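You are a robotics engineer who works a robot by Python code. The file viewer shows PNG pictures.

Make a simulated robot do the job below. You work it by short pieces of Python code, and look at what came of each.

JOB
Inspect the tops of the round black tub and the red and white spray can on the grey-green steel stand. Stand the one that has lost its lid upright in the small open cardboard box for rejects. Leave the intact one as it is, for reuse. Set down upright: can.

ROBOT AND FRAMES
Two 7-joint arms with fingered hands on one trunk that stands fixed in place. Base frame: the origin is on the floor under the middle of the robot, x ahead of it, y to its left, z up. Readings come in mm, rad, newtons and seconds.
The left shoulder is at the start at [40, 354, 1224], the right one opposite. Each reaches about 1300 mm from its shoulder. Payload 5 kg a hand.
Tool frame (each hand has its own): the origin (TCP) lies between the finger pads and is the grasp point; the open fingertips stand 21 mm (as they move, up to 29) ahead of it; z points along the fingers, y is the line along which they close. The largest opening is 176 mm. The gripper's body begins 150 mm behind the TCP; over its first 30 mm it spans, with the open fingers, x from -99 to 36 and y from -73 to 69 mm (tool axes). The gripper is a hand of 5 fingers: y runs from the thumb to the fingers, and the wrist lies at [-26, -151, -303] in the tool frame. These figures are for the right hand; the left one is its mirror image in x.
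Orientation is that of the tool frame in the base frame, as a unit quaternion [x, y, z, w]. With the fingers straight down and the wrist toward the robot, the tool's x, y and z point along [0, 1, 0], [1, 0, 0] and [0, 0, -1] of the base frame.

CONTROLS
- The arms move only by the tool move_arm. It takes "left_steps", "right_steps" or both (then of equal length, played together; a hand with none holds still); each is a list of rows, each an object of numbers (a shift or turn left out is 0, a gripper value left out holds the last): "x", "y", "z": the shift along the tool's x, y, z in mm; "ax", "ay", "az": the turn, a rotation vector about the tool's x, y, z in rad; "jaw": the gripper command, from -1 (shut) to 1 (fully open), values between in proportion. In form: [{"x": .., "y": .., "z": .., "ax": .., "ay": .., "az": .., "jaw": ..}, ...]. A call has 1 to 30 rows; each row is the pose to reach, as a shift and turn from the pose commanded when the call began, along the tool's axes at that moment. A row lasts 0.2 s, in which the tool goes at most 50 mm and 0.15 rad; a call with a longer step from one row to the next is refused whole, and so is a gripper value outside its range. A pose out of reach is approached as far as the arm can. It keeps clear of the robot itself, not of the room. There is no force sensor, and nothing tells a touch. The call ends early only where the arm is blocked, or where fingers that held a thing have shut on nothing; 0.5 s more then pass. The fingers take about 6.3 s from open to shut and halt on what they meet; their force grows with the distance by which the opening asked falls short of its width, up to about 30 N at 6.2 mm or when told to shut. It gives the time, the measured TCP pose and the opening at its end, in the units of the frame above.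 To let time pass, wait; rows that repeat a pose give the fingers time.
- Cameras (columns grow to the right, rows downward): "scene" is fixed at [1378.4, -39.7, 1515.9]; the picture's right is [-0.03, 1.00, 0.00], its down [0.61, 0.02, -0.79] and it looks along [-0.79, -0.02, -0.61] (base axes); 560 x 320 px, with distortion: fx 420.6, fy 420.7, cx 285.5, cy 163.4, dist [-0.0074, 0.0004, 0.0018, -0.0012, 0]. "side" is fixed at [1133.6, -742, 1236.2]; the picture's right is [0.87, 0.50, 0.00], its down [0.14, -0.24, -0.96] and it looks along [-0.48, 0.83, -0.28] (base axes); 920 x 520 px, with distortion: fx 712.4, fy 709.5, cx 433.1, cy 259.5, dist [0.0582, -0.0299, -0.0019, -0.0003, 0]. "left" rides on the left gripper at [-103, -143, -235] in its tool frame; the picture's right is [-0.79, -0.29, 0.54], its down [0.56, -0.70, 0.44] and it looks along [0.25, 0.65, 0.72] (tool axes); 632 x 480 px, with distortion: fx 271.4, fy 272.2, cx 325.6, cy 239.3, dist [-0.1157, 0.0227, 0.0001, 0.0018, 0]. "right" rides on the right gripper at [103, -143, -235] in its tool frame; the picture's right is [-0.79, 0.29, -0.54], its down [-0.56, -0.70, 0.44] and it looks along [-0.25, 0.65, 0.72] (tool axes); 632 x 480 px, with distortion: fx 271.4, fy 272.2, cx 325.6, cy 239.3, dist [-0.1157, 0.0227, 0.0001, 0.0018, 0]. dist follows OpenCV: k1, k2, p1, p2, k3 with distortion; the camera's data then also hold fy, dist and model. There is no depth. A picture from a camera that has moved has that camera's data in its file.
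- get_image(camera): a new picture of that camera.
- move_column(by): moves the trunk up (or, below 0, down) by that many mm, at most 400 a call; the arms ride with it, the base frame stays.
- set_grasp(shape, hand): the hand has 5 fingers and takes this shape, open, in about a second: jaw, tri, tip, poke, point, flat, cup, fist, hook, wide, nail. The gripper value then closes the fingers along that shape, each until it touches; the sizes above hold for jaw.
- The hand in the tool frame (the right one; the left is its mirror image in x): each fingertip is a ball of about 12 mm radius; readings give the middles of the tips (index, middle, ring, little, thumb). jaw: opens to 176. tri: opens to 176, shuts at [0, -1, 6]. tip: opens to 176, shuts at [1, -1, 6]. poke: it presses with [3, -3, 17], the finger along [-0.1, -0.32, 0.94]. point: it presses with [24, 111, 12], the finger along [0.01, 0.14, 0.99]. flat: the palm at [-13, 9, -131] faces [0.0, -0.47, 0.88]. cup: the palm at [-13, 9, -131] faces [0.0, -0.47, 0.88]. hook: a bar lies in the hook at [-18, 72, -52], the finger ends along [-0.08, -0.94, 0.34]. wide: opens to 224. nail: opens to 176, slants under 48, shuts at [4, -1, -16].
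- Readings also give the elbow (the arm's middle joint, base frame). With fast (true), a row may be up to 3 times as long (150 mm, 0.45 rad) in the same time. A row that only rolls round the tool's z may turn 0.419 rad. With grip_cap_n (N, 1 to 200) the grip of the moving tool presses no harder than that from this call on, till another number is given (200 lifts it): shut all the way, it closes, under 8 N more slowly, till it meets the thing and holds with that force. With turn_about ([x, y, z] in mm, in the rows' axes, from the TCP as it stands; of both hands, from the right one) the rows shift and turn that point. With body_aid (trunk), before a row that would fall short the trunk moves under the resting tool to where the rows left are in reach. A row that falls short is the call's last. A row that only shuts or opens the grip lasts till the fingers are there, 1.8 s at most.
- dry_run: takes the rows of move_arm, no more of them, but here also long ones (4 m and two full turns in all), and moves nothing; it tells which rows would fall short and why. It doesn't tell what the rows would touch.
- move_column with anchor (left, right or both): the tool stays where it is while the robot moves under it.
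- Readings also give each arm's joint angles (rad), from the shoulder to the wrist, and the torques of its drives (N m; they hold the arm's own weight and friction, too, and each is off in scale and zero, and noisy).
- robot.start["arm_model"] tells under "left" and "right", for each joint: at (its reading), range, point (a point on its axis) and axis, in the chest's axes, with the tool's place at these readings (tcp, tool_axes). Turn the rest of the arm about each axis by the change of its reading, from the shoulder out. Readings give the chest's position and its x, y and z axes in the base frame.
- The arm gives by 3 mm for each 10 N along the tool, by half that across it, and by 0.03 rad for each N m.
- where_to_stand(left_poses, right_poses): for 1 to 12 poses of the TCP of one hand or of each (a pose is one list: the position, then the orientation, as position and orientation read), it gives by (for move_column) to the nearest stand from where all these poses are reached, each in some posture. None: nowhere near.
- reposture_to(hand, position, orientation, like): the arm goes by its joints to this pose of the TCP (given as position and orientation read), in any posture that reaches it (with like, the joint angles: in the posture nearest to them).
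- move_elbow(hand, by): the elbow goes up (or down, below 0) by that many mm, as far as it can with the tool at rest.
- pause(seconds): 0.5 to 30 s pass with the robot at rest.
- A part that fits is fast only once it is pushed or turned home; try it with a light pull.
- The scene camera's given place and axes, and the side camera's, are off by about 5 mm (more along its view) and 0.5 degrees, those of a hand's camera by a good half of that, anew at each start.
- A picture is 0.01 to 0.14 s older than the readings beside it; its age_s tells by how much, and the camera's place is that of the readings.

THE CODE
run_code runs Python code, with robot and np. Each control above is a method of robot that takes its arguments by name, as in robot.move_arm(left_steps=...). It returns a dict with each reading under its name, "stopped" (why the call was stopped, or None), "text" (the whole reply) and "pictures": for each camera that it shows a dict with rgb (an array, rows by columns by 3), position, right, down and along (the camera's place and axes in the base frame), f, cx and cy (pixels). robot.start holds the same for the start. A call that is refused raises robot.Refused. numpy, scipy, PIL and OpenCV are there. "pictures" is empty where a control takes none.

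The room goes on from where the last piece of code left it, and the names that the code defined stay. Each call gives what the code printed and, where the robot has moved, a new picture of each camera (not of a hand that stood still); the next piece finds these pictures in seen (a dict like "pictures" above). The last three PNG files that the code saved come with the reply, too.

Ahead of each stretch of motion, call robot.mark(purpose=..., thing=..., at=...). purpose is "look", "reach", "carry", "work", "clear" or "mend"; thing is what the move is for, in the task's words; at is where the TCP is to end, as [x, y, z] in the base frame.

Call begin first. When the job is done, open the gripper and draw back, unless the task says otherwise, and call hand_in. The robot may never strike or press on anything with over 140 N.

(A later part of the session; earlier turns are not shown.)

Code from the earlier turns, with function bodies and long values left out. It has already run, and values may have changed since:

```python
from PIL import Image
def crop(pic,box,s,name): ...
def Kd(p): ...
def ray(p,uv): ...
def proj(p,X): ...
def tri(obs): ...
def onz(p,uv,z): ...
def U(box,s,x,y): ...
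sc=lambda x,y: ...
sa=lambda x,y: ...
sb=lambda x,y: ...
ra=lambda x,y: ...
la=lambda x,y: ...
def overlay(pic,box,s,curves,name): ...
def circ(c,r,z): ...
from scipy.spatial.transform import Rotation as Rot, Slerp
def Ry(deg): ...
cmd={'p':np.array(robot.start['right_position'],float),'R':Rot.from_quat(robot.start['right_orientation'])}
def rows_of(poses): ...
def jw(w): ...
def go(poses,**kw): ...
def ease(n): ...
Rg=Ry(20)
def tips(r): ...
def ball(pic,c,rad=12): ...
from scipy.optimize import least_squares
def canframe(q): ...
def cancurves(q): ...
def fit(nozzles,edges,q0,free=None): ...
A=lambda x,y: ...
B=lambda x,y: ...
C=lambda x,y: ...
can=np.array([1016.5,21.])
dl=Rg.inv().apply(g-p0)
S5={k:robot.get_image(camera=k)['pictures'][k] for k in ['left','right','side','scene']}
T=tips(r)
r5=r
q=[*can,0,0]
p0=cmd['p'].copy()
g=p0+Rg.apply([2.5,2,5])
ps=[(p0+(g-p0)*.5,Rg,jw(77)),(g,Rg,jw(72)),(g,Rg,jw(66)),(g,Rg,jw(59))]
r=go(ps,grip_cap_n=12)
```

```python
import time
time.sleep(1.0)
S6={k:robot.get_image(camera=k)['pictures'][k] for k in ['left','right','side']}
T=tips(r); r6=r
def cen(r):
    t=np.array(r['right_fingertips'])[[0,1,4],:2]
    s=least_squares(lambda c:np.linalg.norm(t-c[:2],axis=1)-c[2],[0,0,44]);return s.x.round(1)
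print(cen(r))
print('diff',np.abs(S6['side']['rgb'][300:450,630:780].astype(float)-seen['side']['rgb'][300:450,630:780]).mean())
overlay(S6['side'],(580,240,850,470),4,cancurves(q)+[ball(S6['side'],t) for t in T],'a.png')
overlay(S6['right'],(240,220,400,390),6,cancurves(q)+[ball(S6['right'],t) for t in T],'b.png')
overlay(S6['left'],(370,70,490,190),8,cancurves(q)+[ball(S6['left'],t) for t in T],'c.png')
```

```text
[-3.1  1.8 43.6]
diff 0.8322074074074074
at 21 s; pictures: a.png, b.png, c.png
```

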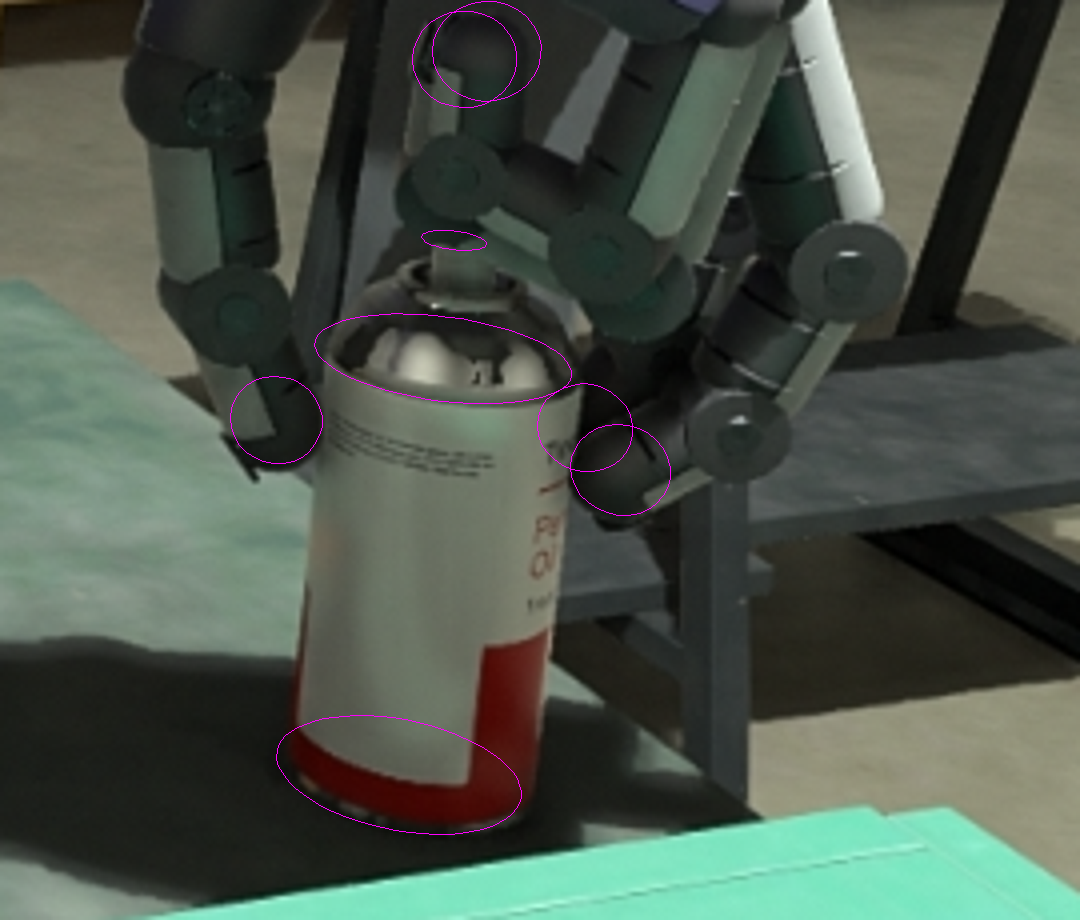

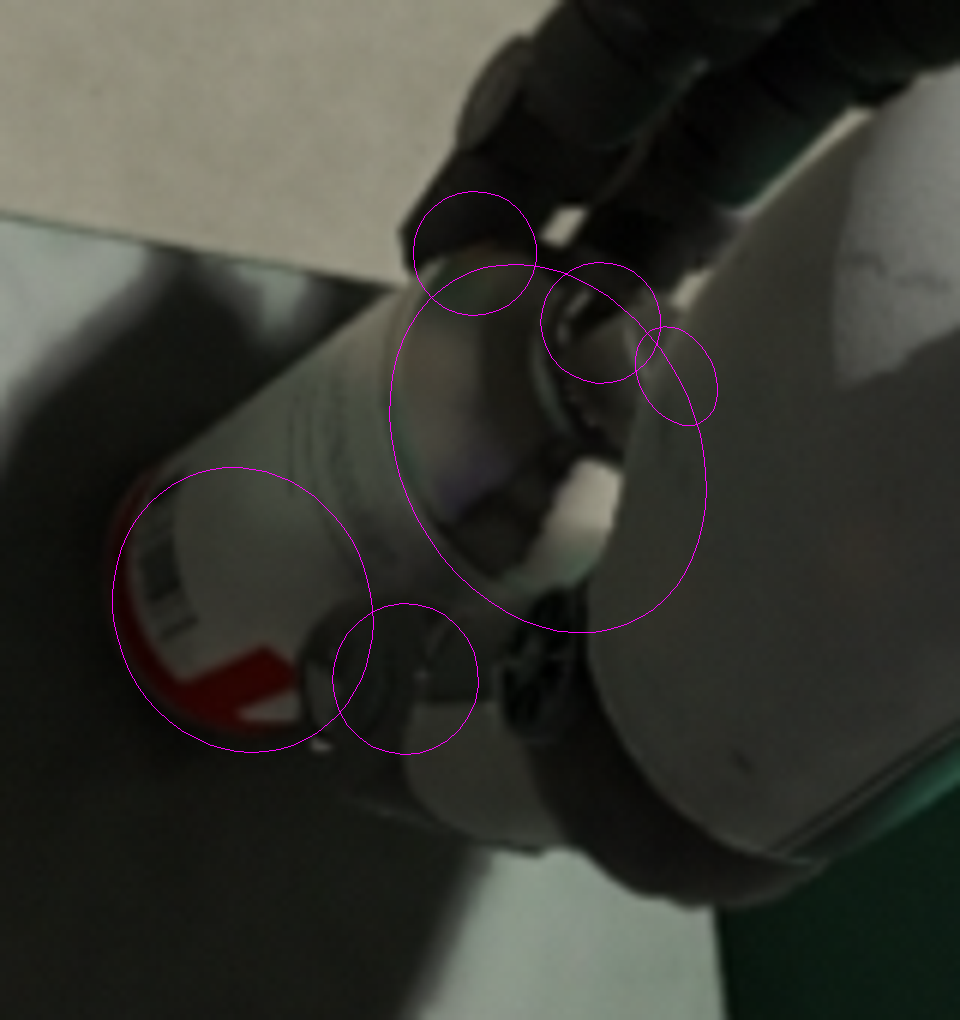

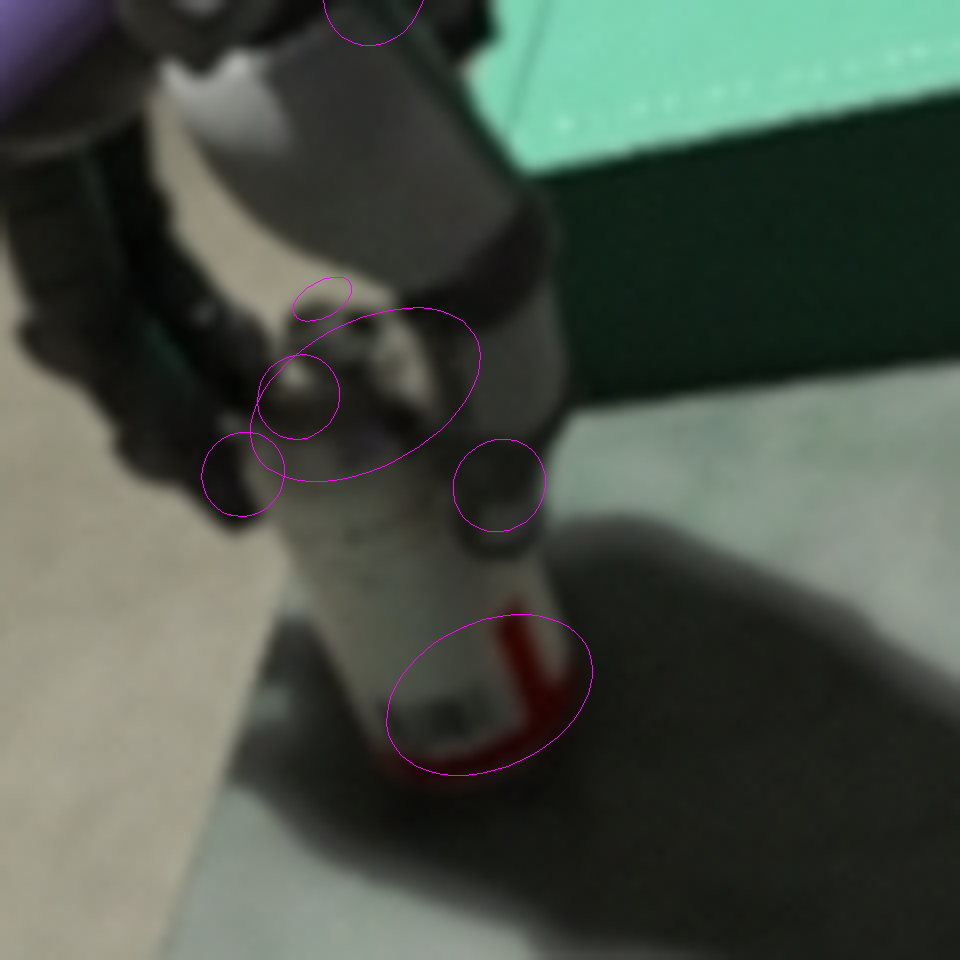

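```python
box=np.array([585.,-57.])
robot.mark(purpose='carry',thing='red and white spray can',at=[583.,-55.,930.])
p0=cmd['p'].copy();zg=p0[2]
ps=[(p0+[0,0,h],Rg,None) for h in (4,12,22,30)]
r=go(ps);print(cen(r))
```

```text
None
time_s: 22.2
left_position: [654.2, 281.2, 1113.1]
left_orientation: [0.706, 0.708, 0.0, -0.002]
left_gripper_width: 175.6
left_shape: jaw
left_fingertips: [[-10.8, 99.6, 5.9], [19.0, 99.6, 6.6], [47.9, 101.0, 0.5], [75.0, 97.6, -31.9], [0.9, -101.1, 3.7]]
left_joint angles: [1.363, 0.721, -0.721, 2.234, 1.073, -2.032, 1.096]
left_joint torques: [60.8, 0.73, 25.75, -1.37, -4.93, 2.39, 0.15]
left_elbow: [422.3, 664.2, 1139.4]
right_position: [1016.4, 22.8, 957.3]
right_orientation: [0.574, 0.819, 0.0, 0.0]
right_gripper_width: 58.9
right_shape: tri
right_fingertips: [[14.8, 40.8, 7.0], [-14.7, 43.9, 6.6], [-44.0, -8.1, -112.4], [-64.4, -10.0, -121.7], [0.9, -41.7, 4.6]]
right_joint angles: [1.401, 0.017, -0.897, 0.993, 0.696, -1.342, 0.396]
right_joint torques: [84.1, -5.25, 21.02, 24.6, -1.6, 5.44, 0.01]
right_elbow: [529.5, -332.2, 1125.1]
right joints allow a turn about the tool's z of: [1.047, -0.698]
trunk travel left (down, up): [-384.0, 417.0]
chest position: [37.6, 0.2, 1224.5]
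chest axes: [[0.9956, 0.0, -0.0941], [0.0, 1.0, -0.0001], [0.0941, 0.0001, 0.9956]]
[-4.2  1.6 43.6]
at 22 s; pictures: scene, right, side
```

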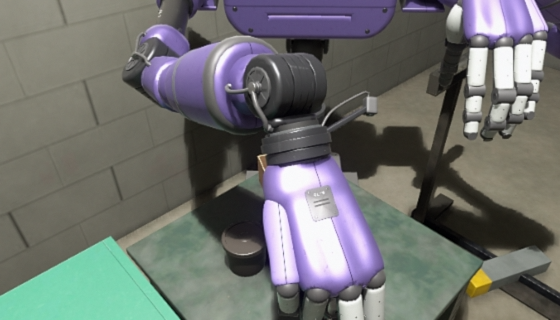

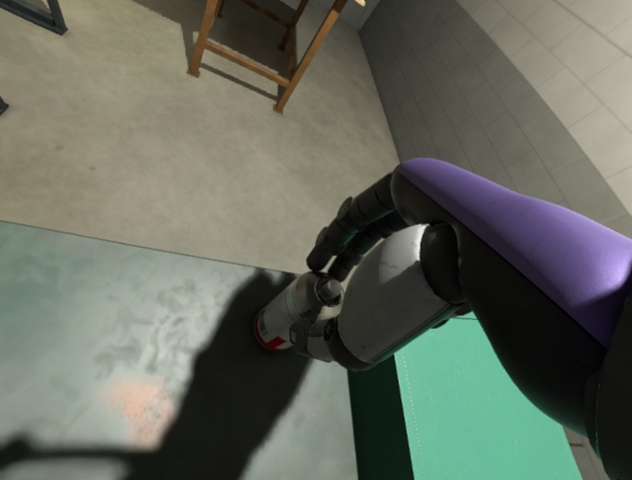

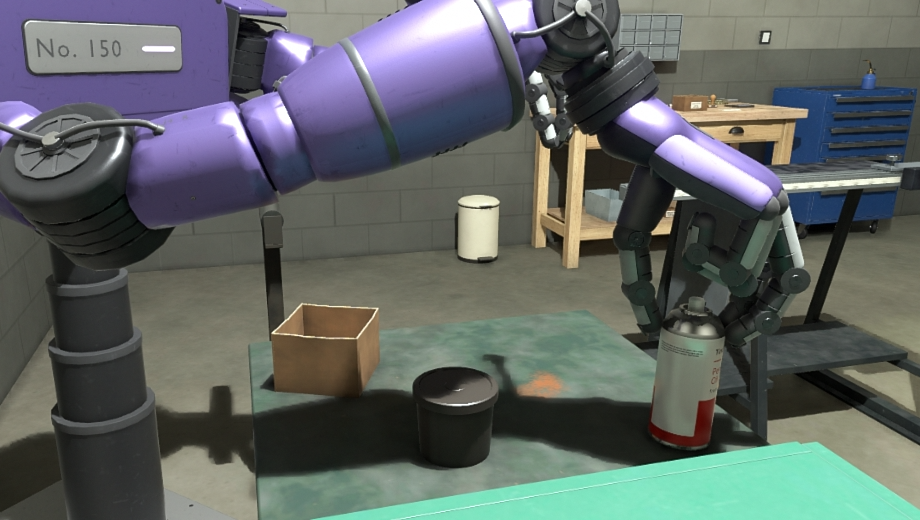

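```python
S7={k:robot.get_image(camera=k)['pictures'][k] for k in ['left','right','side']}
T=tips(r); r7=r
overlay(S7['side'],(580,240,850,470),4,cancurves(q)+[ball(S7['side'],t) for t in T],'a.png')
overlay(S7['right'],(240,220,400,390),6,cancurves(q)+[ball(S7['right'],t) for t in T],'b.png')
overlay(S7['left'],(370,70,490,190),8,cancurves(q)+[ball(S7['left'],t) for t in T],'c.png')
```

```text
at 22 s; pictures: a.png, b.png, c.png
```

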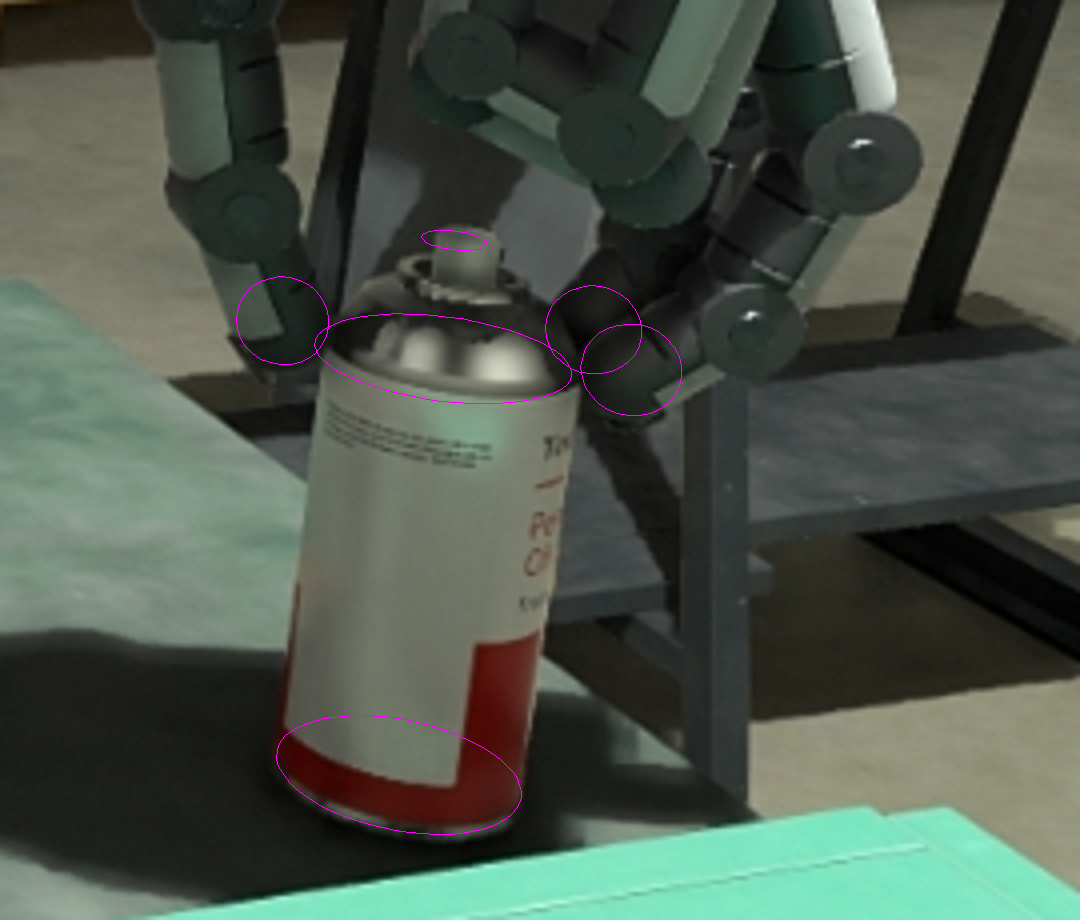

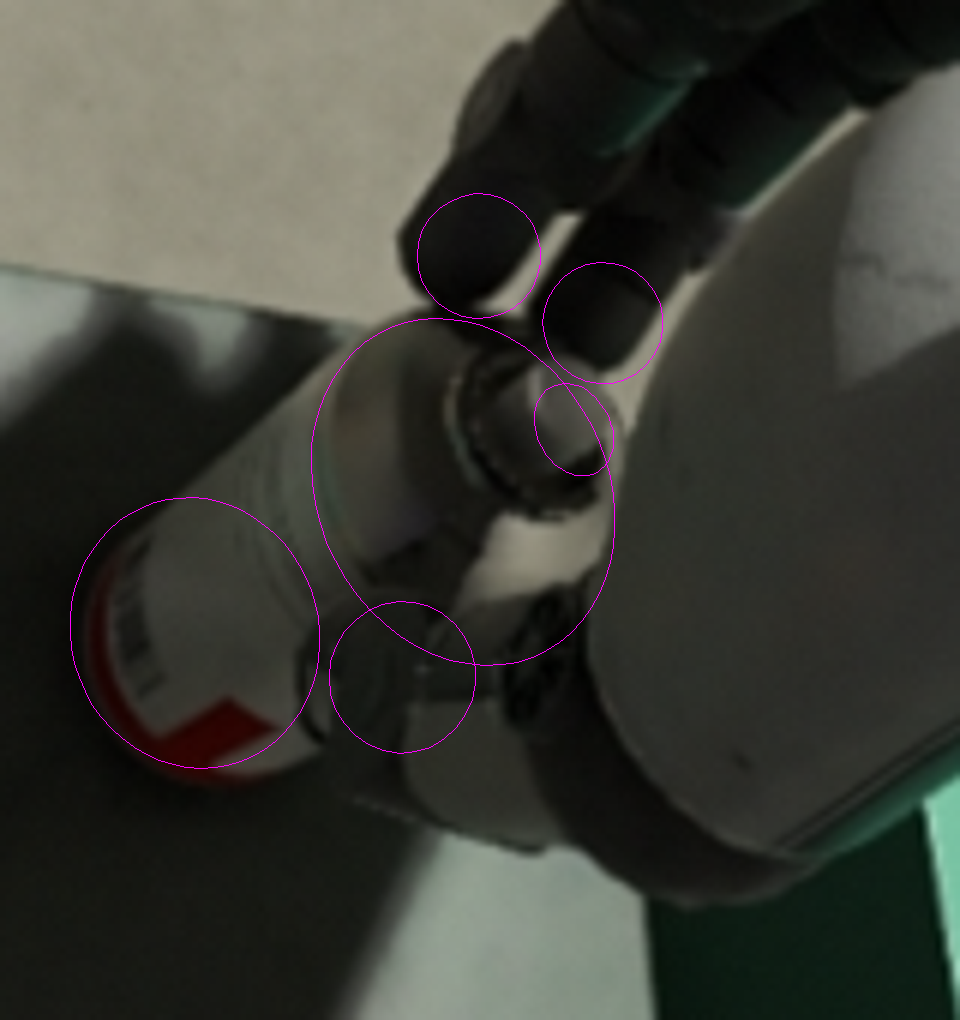

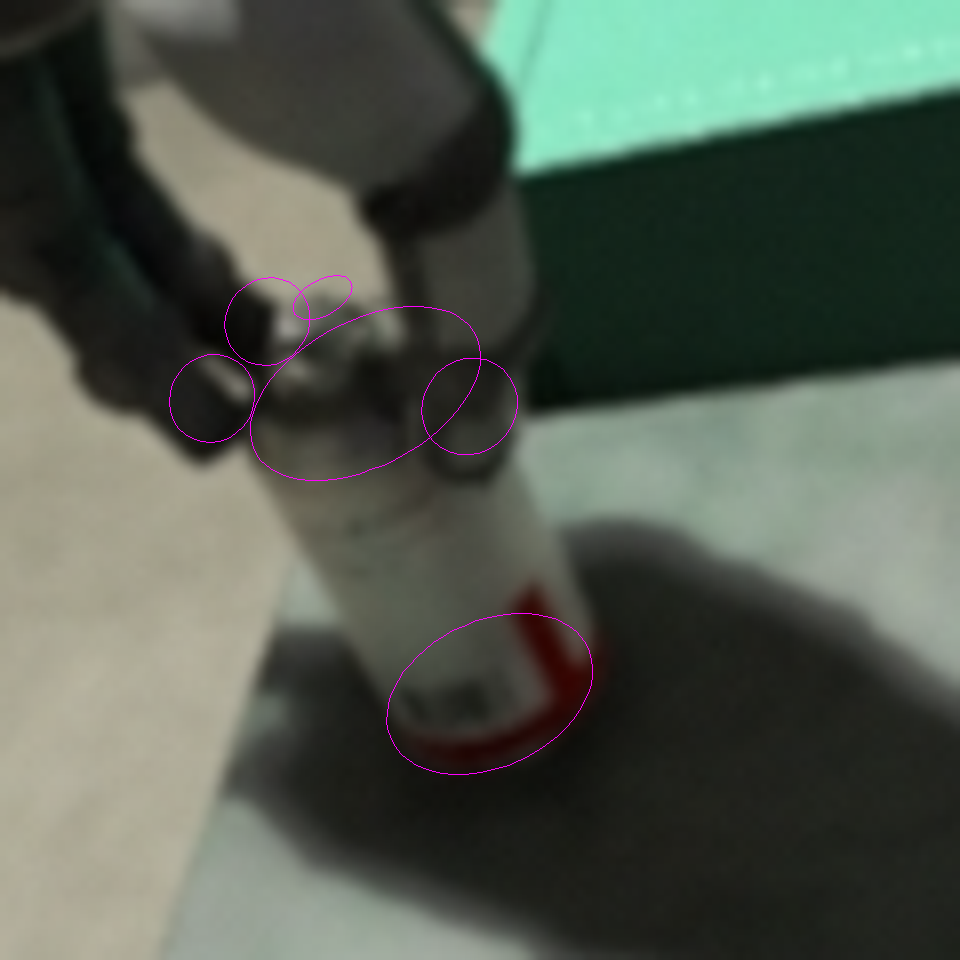

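```python
def pts(S):
    return (lambda x,y:(S['side'],U((580,240),4,x,y)),lambda x,y:(S['right'],U((240,220),6,x,y)),lambda x,y:(S['left'],U((370,70),8,x,y)))
A,B,C=pts(S7)
q7=fit([A(467,238),B(575,402)],[A(319,390),A(279,740),A(578,410),A(525,770),B(300,390),B(130,535),C(260,490),C(385,700),C(530,490),C(597,630)],[1012,14,0,0])
print(np.degrees(q7[2:]))
overlay(S7['side'],(620,280,760,470),6,cancurves(q7),'a.png')
def bright(p,g=2.2):
    d=dict(p);d['rgb']=(255*(np.asarray(p['rgb'])/255.)**(1/g)).astype(np.uint8);return d
overlay(bright(S7['right']),(240,220,400,390),6,cancurves(q7),'b.png')
overlay(bright(S7['left']),(370,70,490,190),8,cancurves(q7),'c.png')
```

```text
[ 1.017453e+03  1.668900e+01 -4.900000e-02  1.300000e-02] [ 0.1  0.4  1.3  0.2  0.3  0.1  0.1 -0.2  0.2 -0.3 -0.8 -0.1  1.5 -0.2
 -0.9  0.6]
[-2.78713002  0.73460796]
at 22 s; pictures: a.png, b.png, c.png
```

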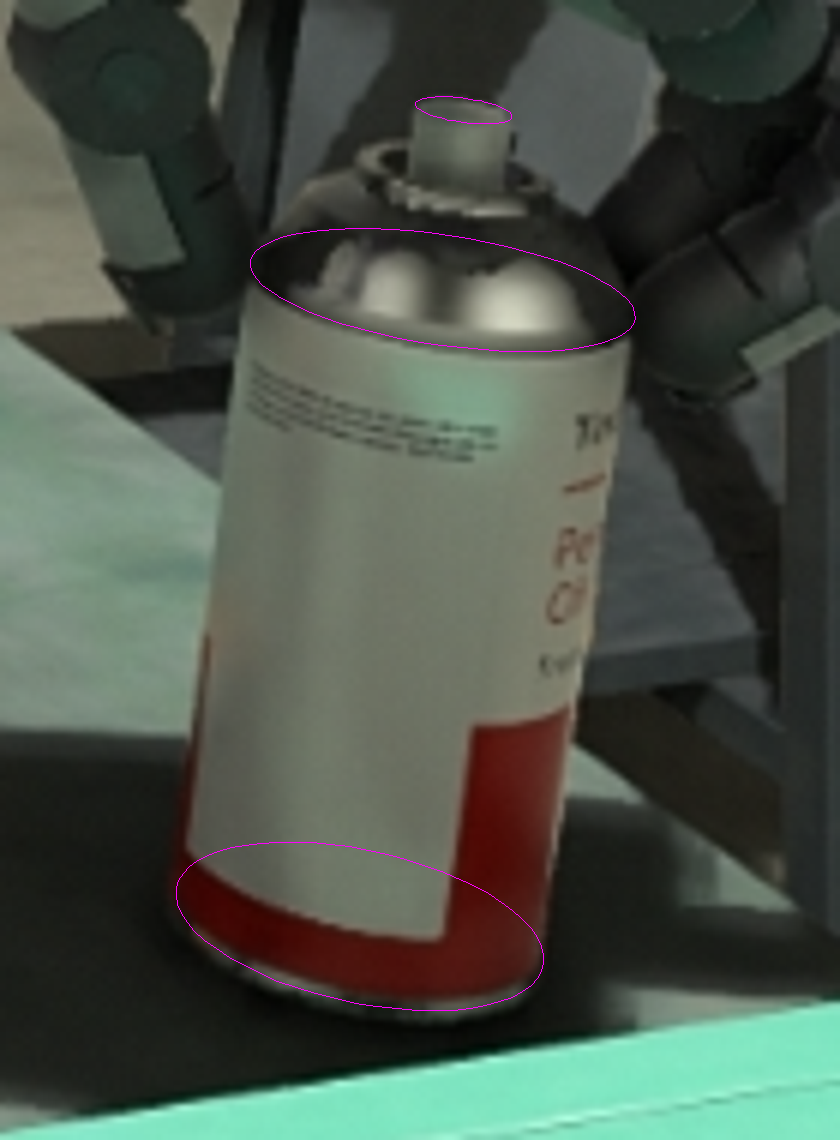

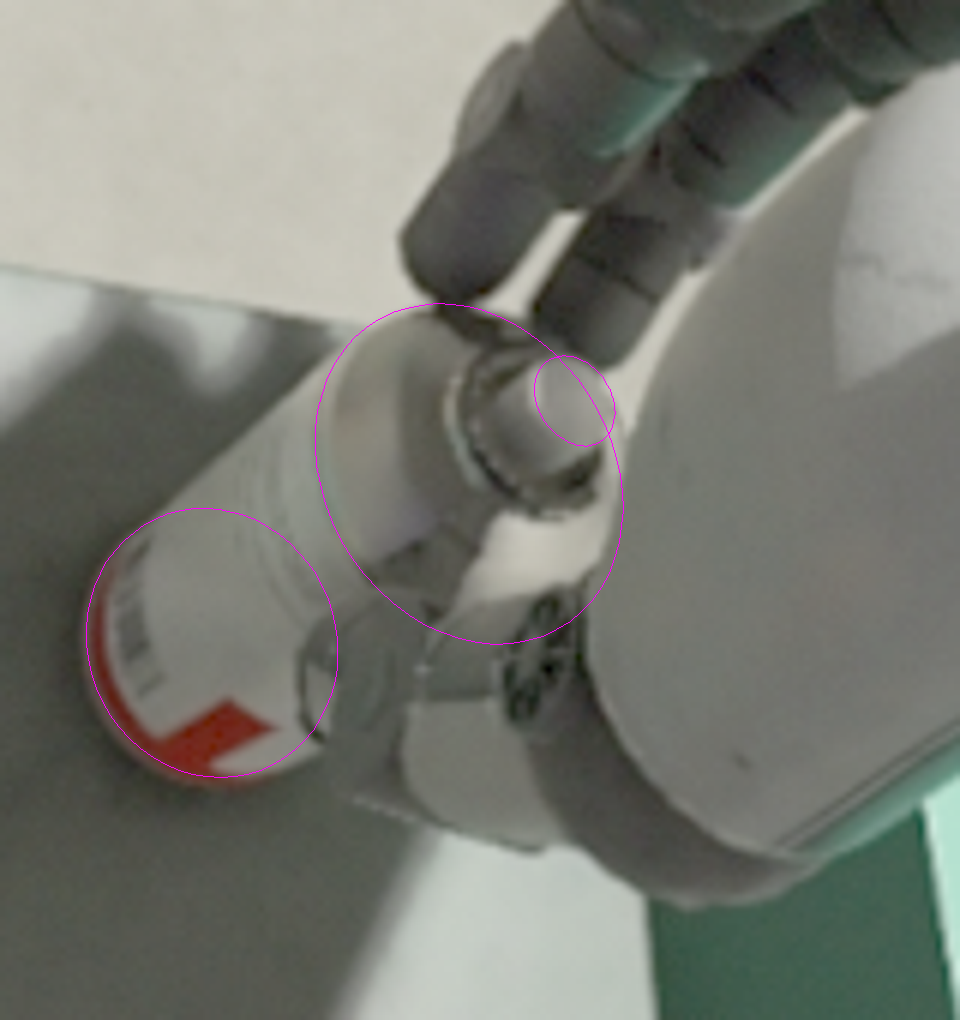

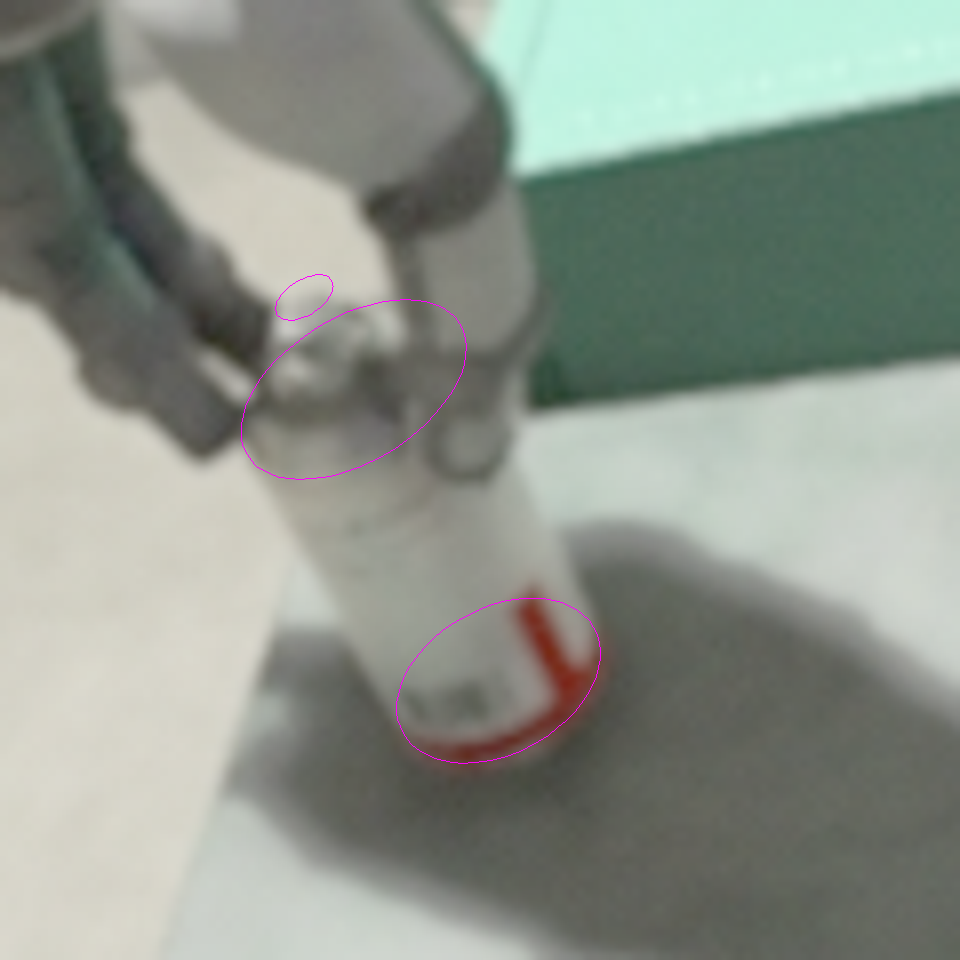

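```python
can=np.array([1017.,16.])
g=np.array([1017.3,16.,926.])
robot.mark(purpose='mend',thing='red and white spray can',at=[float(v) for v in g])
p0=cmd['p'].copy();print(p0)
ps=[(p0+[0,-1,-.5],Rg,jw(68)),(p0+[0,-3,-1],Rg,jw(78)),(np.array([g[0],g[1]+1,p0[2]-3]),Rg,jw(80))]
ps+=[(g+[0,0,h],Rg,jw(80)) for h in (20,10,3,0)]
r=go(ps)
S8={k:robot.get_image(camera=k)['pictures'][k] for k in ['left','right','side']}
T=tips(r); r8=r; q=[*can,0,0]
def show(S,q,T):
    overlay(bright(S['side'],1.4),(580,240,850,470),4,cancurves(q)+[ball(S['side'],t) for t in T],'a.png')
    overlay(bright(S['right'],1.6),(240,220,400,390),6,cancurves(q)+[ball(S['right'],t) for t in T],'b.png')
    overlay(bright(S['left'],1.6),(370,70,490,190),8,cancurves(q)+[ball(S['left'],t) for t in T],'c.png')
show(S8,q,T)
```

```text
[1017.05448857   23.86226177  956.        ]
None
time_s: 24.1
left_position: [654.1, 281.3, 1113.3]
left_orientation: [0.706, 0.708, 0.0, -0.002]
left_gripper_width: 175.6
left_shape: jaw
left_fingertips: [[-10.8, 99.6, 5.9], [19.0, 99.6, 6.6], [47.9, 101.0, 0.5], [75.0, 97.6, -31.9], [0.9, -101.1, 3.7]]
left_joint angles: [1.363, 0.721, -0.721, 2.236, 1.072, -2.032, 1.096]
left_joint torques: [61.83, 0.85, 25.75, -2.19, -4.8, 2.9, 0.1]
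left_elbow: [422.3, 664.2, 1139.4]
right_position: [1017.1, 15.0, 925.9]
right_orientation: [0.574, 0.819, -0.001, -0.001]
right_gripper_width: 79.8
right_shape: tri
right_fingertips: [[15.2, 52.0, 7.1], [-14.4, 51.8, 7.0], [-42.6, -13.4, -97.1], [-65.0, -14.7, -108.4], [0.7, -53.9, 5.3]]
right_joint angles: [1.363, 0.033, -0.899, 1.005, 0.681, -1.316, 0.393]
right_joint torques: [82.22, -3.7, 20.69, 25.33, -1.53, 5.1, 0.39]
right_elbow: [526.1, -343.2, 1106.9]
right joints allow a turn about the tool's z of: [1.047, -0.698]
trunk travel left (down, up): [-384.0, 417.0]
chest position: [37.5, 0.2, 1224.6]
chest axes: [[0.9956, 0.0, -0.0939], [0.0, 1.0, -0.0002], [0.0939, 0.0002, 0.9956]]
at 24 s; pictures: scene, right, side, a.png, b.png, c.png
```

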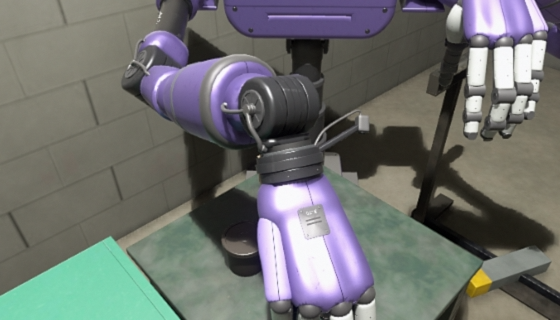

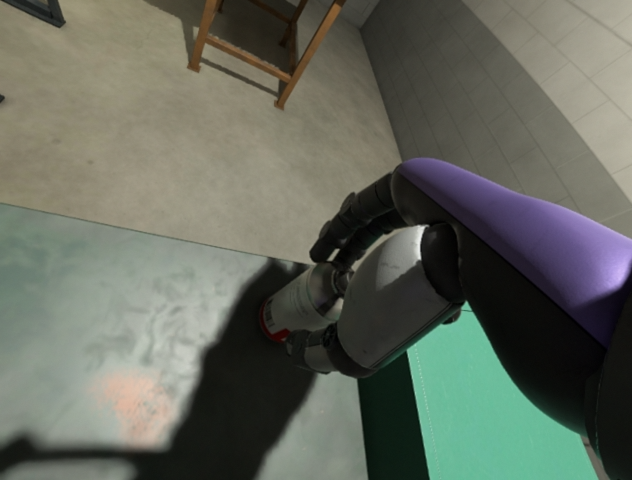

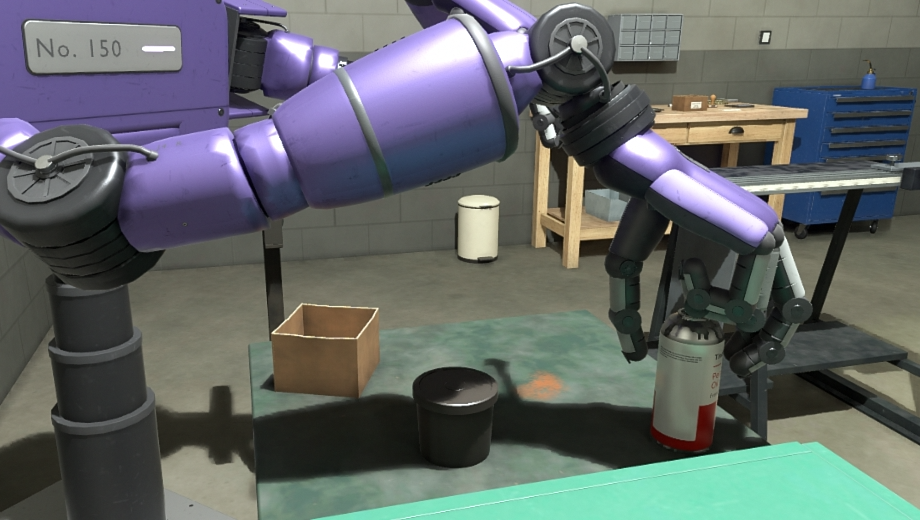

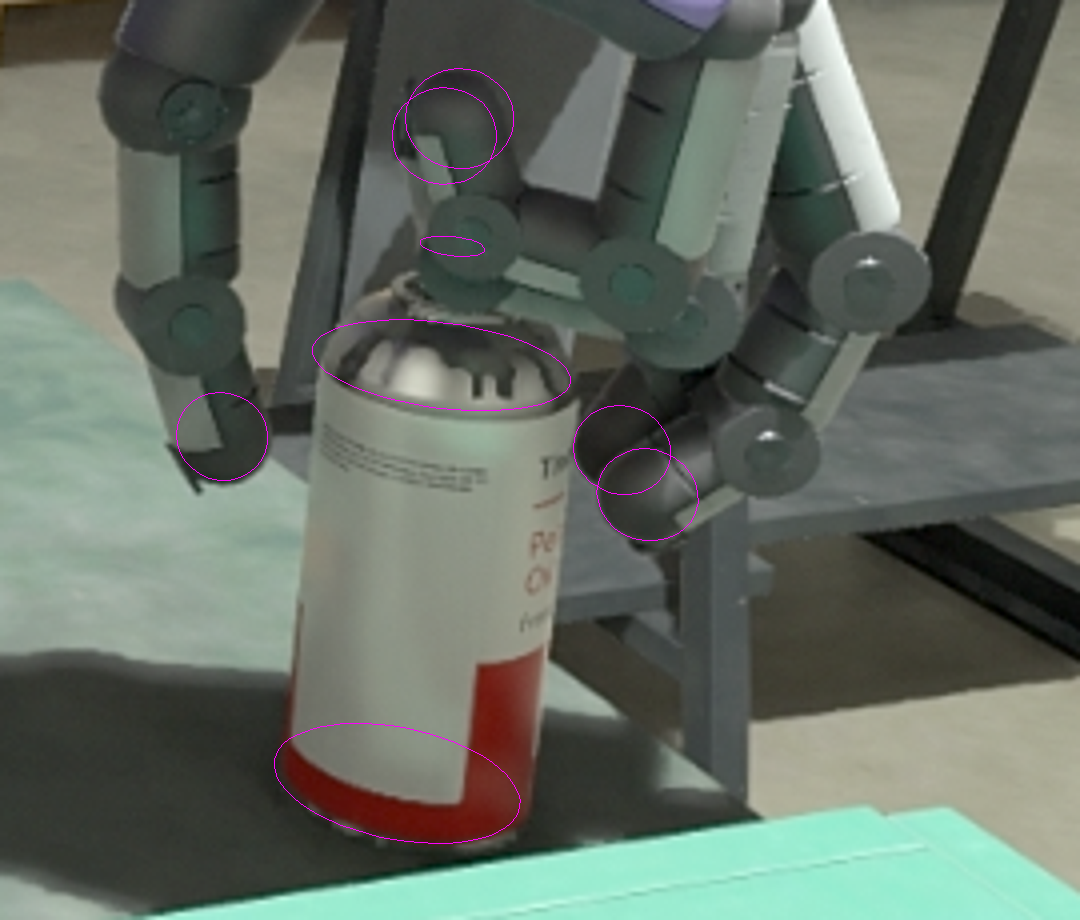

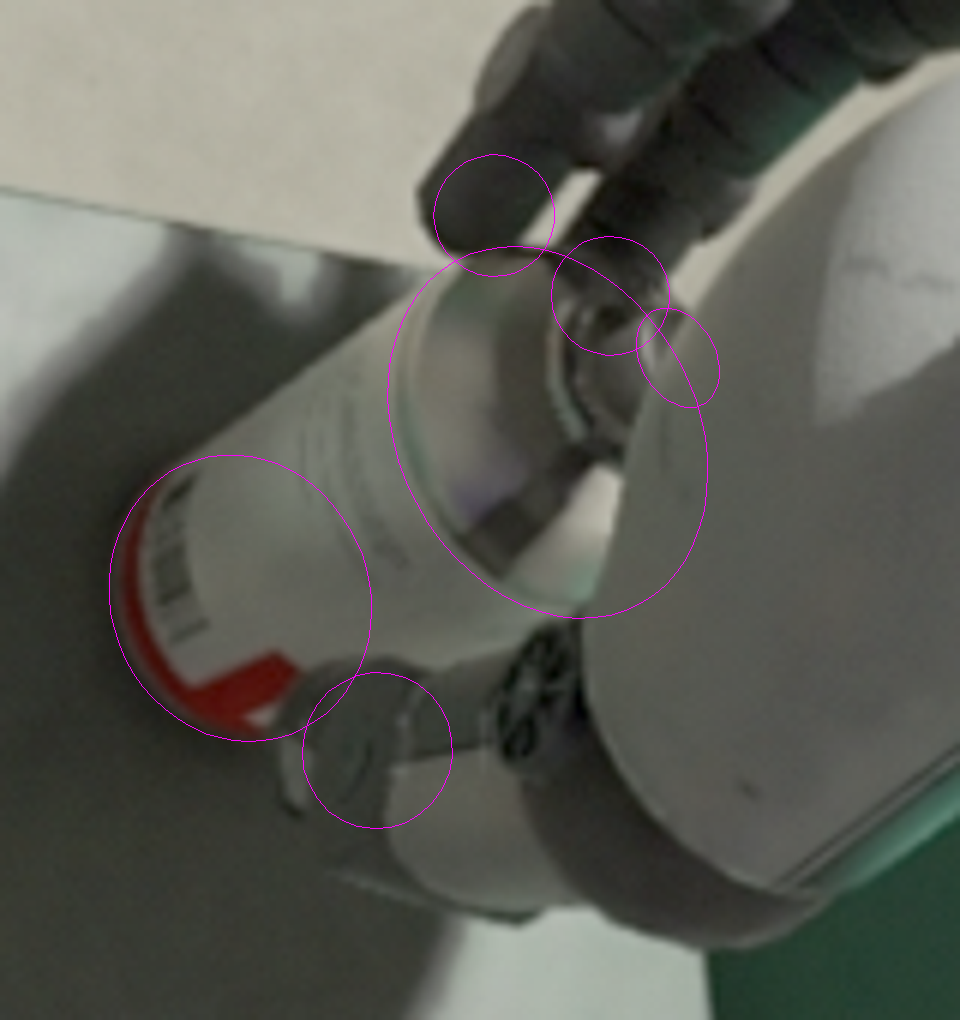

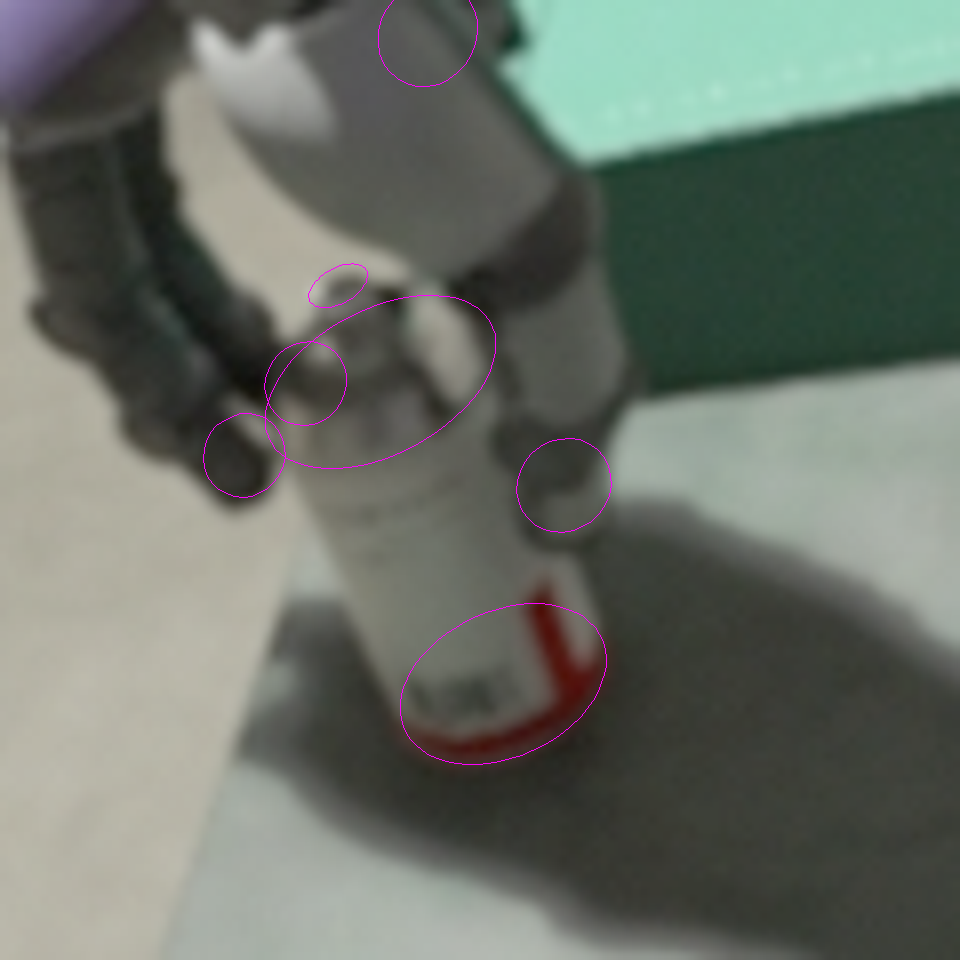

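```python
for nm,S,rr,uv in [('S5',S5,r5,(248,641)),('S6',S6,r6,(268,646)),('S8',S8,r8,(277,651))]:
    A,B,C=pts(S);X=onz(*B(*uv),868)
    print(nm,X,Rot.from_quat(rr['right_orientation']).inv().apply(X-rr['right_position']).round(1))
A,B,C=pts(S8)
for nm,S,uv in [('S5',S5,(476,647)),('S6',S6,(483,647)),('S8',S8,(477,664))]:
    A,B,C=pts(S);print(nm,onz(*A(*uv),868))
```

```text
S5 [988.5  18.7 868. ] [  9.6 -25.1  65.7]
S6 [990.3  19.5 868. ] [  5.5 -26.4  60.5]
S8 [990.2  10.4 868. ] [  4.8 -26.7  58. ]
S5 [1034.6   12.1  868. ]
S6 [1036.3   13.   868. ]
S8 [1036.7    2.1  868. ]
at 24 s; pictures: none, as the robot has not moved
```

```python
p0=cmd['p'].copy();g=p0+Rg.apply([-3,1,0])
robot.mark(purpose='reach',thing='red and white spray can',at=[float(v) for v in g])
ps=[(p0+(g-p0)*.5,Rg,jw(75)),(g,Rg,jw(70)),(g,Rg,jw(62)),(g,Rg,jw(54))]
r=go(ps,grip_cap_n=18);print(cen(r))
```

```text
None
time_s: 25.9
left_position: [654.0, 281.1, 1113.4]
left_orientation: [0.706, 0.708, 0.0, -0.002]
left_gripper_width: 175.6
left_shape: jaw
left_fingertips: [[-10.8, 99.6, 5.9], [19.0, 99.6, 6.6], [47.9, 101.0, 0.5], [75.0, 97.6, -31.9], [0.9, -101.1, 3.7]]
left_joint angles: [1.363, 0.721, -0.721, 2.234, 1.073, -2.032, 1.096]
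left_joint torques: [62.11, 1.31, 25.85, -2.45, -5.22, 2.37, 0.16]
left_elbow: [422.3, 664.2, 1139.4]
right_position: [1019.7, 12.6, 926.0]
right_orientation: [0.574, 0.819, 0.0, -0.001]
right_gripper_width: 59.5
right_shape: tri
right_fingertips: [[14.3, 41.3, 7.0], [-14.5, 42.5, 5.8], [-43.2, -11.3, -108.7], [-62.9, -11.8, -118.4], [0.4, -41.8, 5.7]]
right_joint angles: [1.363, 0.035, -0.899, 1.002, 0.682, -1.312, 0.387]
right_joint torques: [80.98, -4.6, 20.34, 25.18, -1.31, 5.01, 0.04]
right_elbow: [526.1, -343.2, 1106.9]
right joints allow a turn about the tool's z of: [1.047, -0.698]
trunk travel left (down, up): [-384.0, 417.0]
chest position: [37.3, 0.1, 1224.6]
chest axes: [[0.9956, 0.0, -0.0938], [0.0, 1.0, -0.0001], [0.0938, 0.0001, 0.9956]]
[-1.8  1.3 43.1]
at 26 s; pictures: scene, right, side
```

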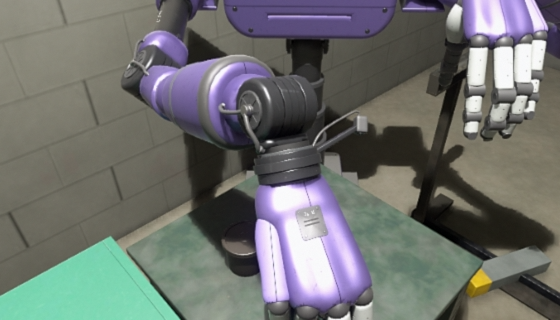

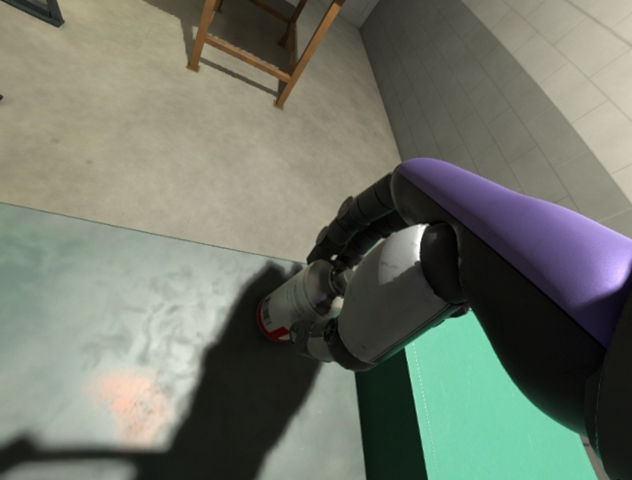

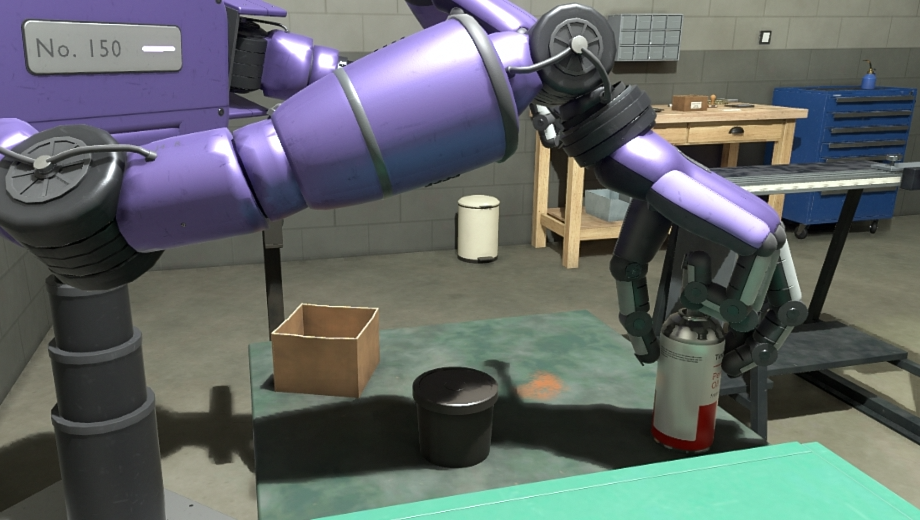

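```python
S9={k:robot.get_image(camera=k)['pictures'][k] for k in ['right','side']}; r9=r
robot.mark(purpose='carry',thing='red and white spray can',at=[583.,-55.,929.])
p0=cmd['p'].copy();zg=p0[2]
ps=[(p0+[0,0,h],Rg,None) for h in (3,9,15)]
r=go(ps);print(cen(r))
S10={k:robot.get_image(camera=k)['pictures'][k] for k in ['right','side']}; r10=r
def pair(Sa,Sb,k,box,s,name):
    ims=[np.array(Image.fromarray(bright(S[k],1.5)['rgb']).crop(box).resize(((box[2]-box[0])*s,(box[3]-box[1])*s),Image.BICUBIC)) for S in (Sa,Sb)]
    Image.fromarray(np.hstack(ims)).save(name)
pair(S9,S10,'right',(240,230,370,370),5,'a.png')
pair(S9,S10,'side',(620,290,780,470),4,'b.png')
```

```text
None
time_s: 26.9
left_position: [654.1, 281.0, 1113.4]
left_orientation: [0.706, 0.708, 0.0, -0.002]
left_gripper_width: 175.6
left_shape: jaw
left_fingertips: [[-10.8, 99.6, 5.9], [19.0, 99.6, 6.6], [47.9, 101.0, 0.5], [75.0, 97.6, -31.9], [0.9, -101.1, 3.7]]
left_joint angles: [1.363, 0.721, -0.721, 2.236, 1.073, -2.032, 1.096]
left_joint torques: [61.21, 0.51, 23.63, -2.25, -5.02, 2.45, 0.16]
left_elbow: [422.3, 664.2, 1139.4]
right_position: [1019.4, 11.6, 942.3]
right_orientation: [0.574, 0.819, 0.0, -0.001]
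right_gripper_width: 58.8
right_shape: tri
right_fingertips: [[15.3, 40.7, 6.1], [-14.5, 42.5, 5.8], [-44.9, -8.3, -113.8], [-65.5, -9.0, -123.0], [0.4, -41.8, 5.7]]
right_joint angles: [1.381, 0.031, -0.888, 0.997, 0.688, -1.328, 0.382]
right_joint torques: [84.49, -5.29, 22.31, 27.06, -1.5, 5.78, -0.12]
right_elbow: [528.0, -339.7, 1111.6]
right joints allow a turn about the tool's z of: [1.047, -0.698]
trunk travel left (down, up): [-384.0, 417.0]
chest position: [37.5, 0.0, 1224.6]
chest axes: [[0.9956, 0.0, -0.0939], [0.0, 1.0, 0.0], [0.0939, 0.0, 0.9956]]
[-2.   1.2 43.1]
at 27 s; pictures: scene, right, side, a.png, b.png
```

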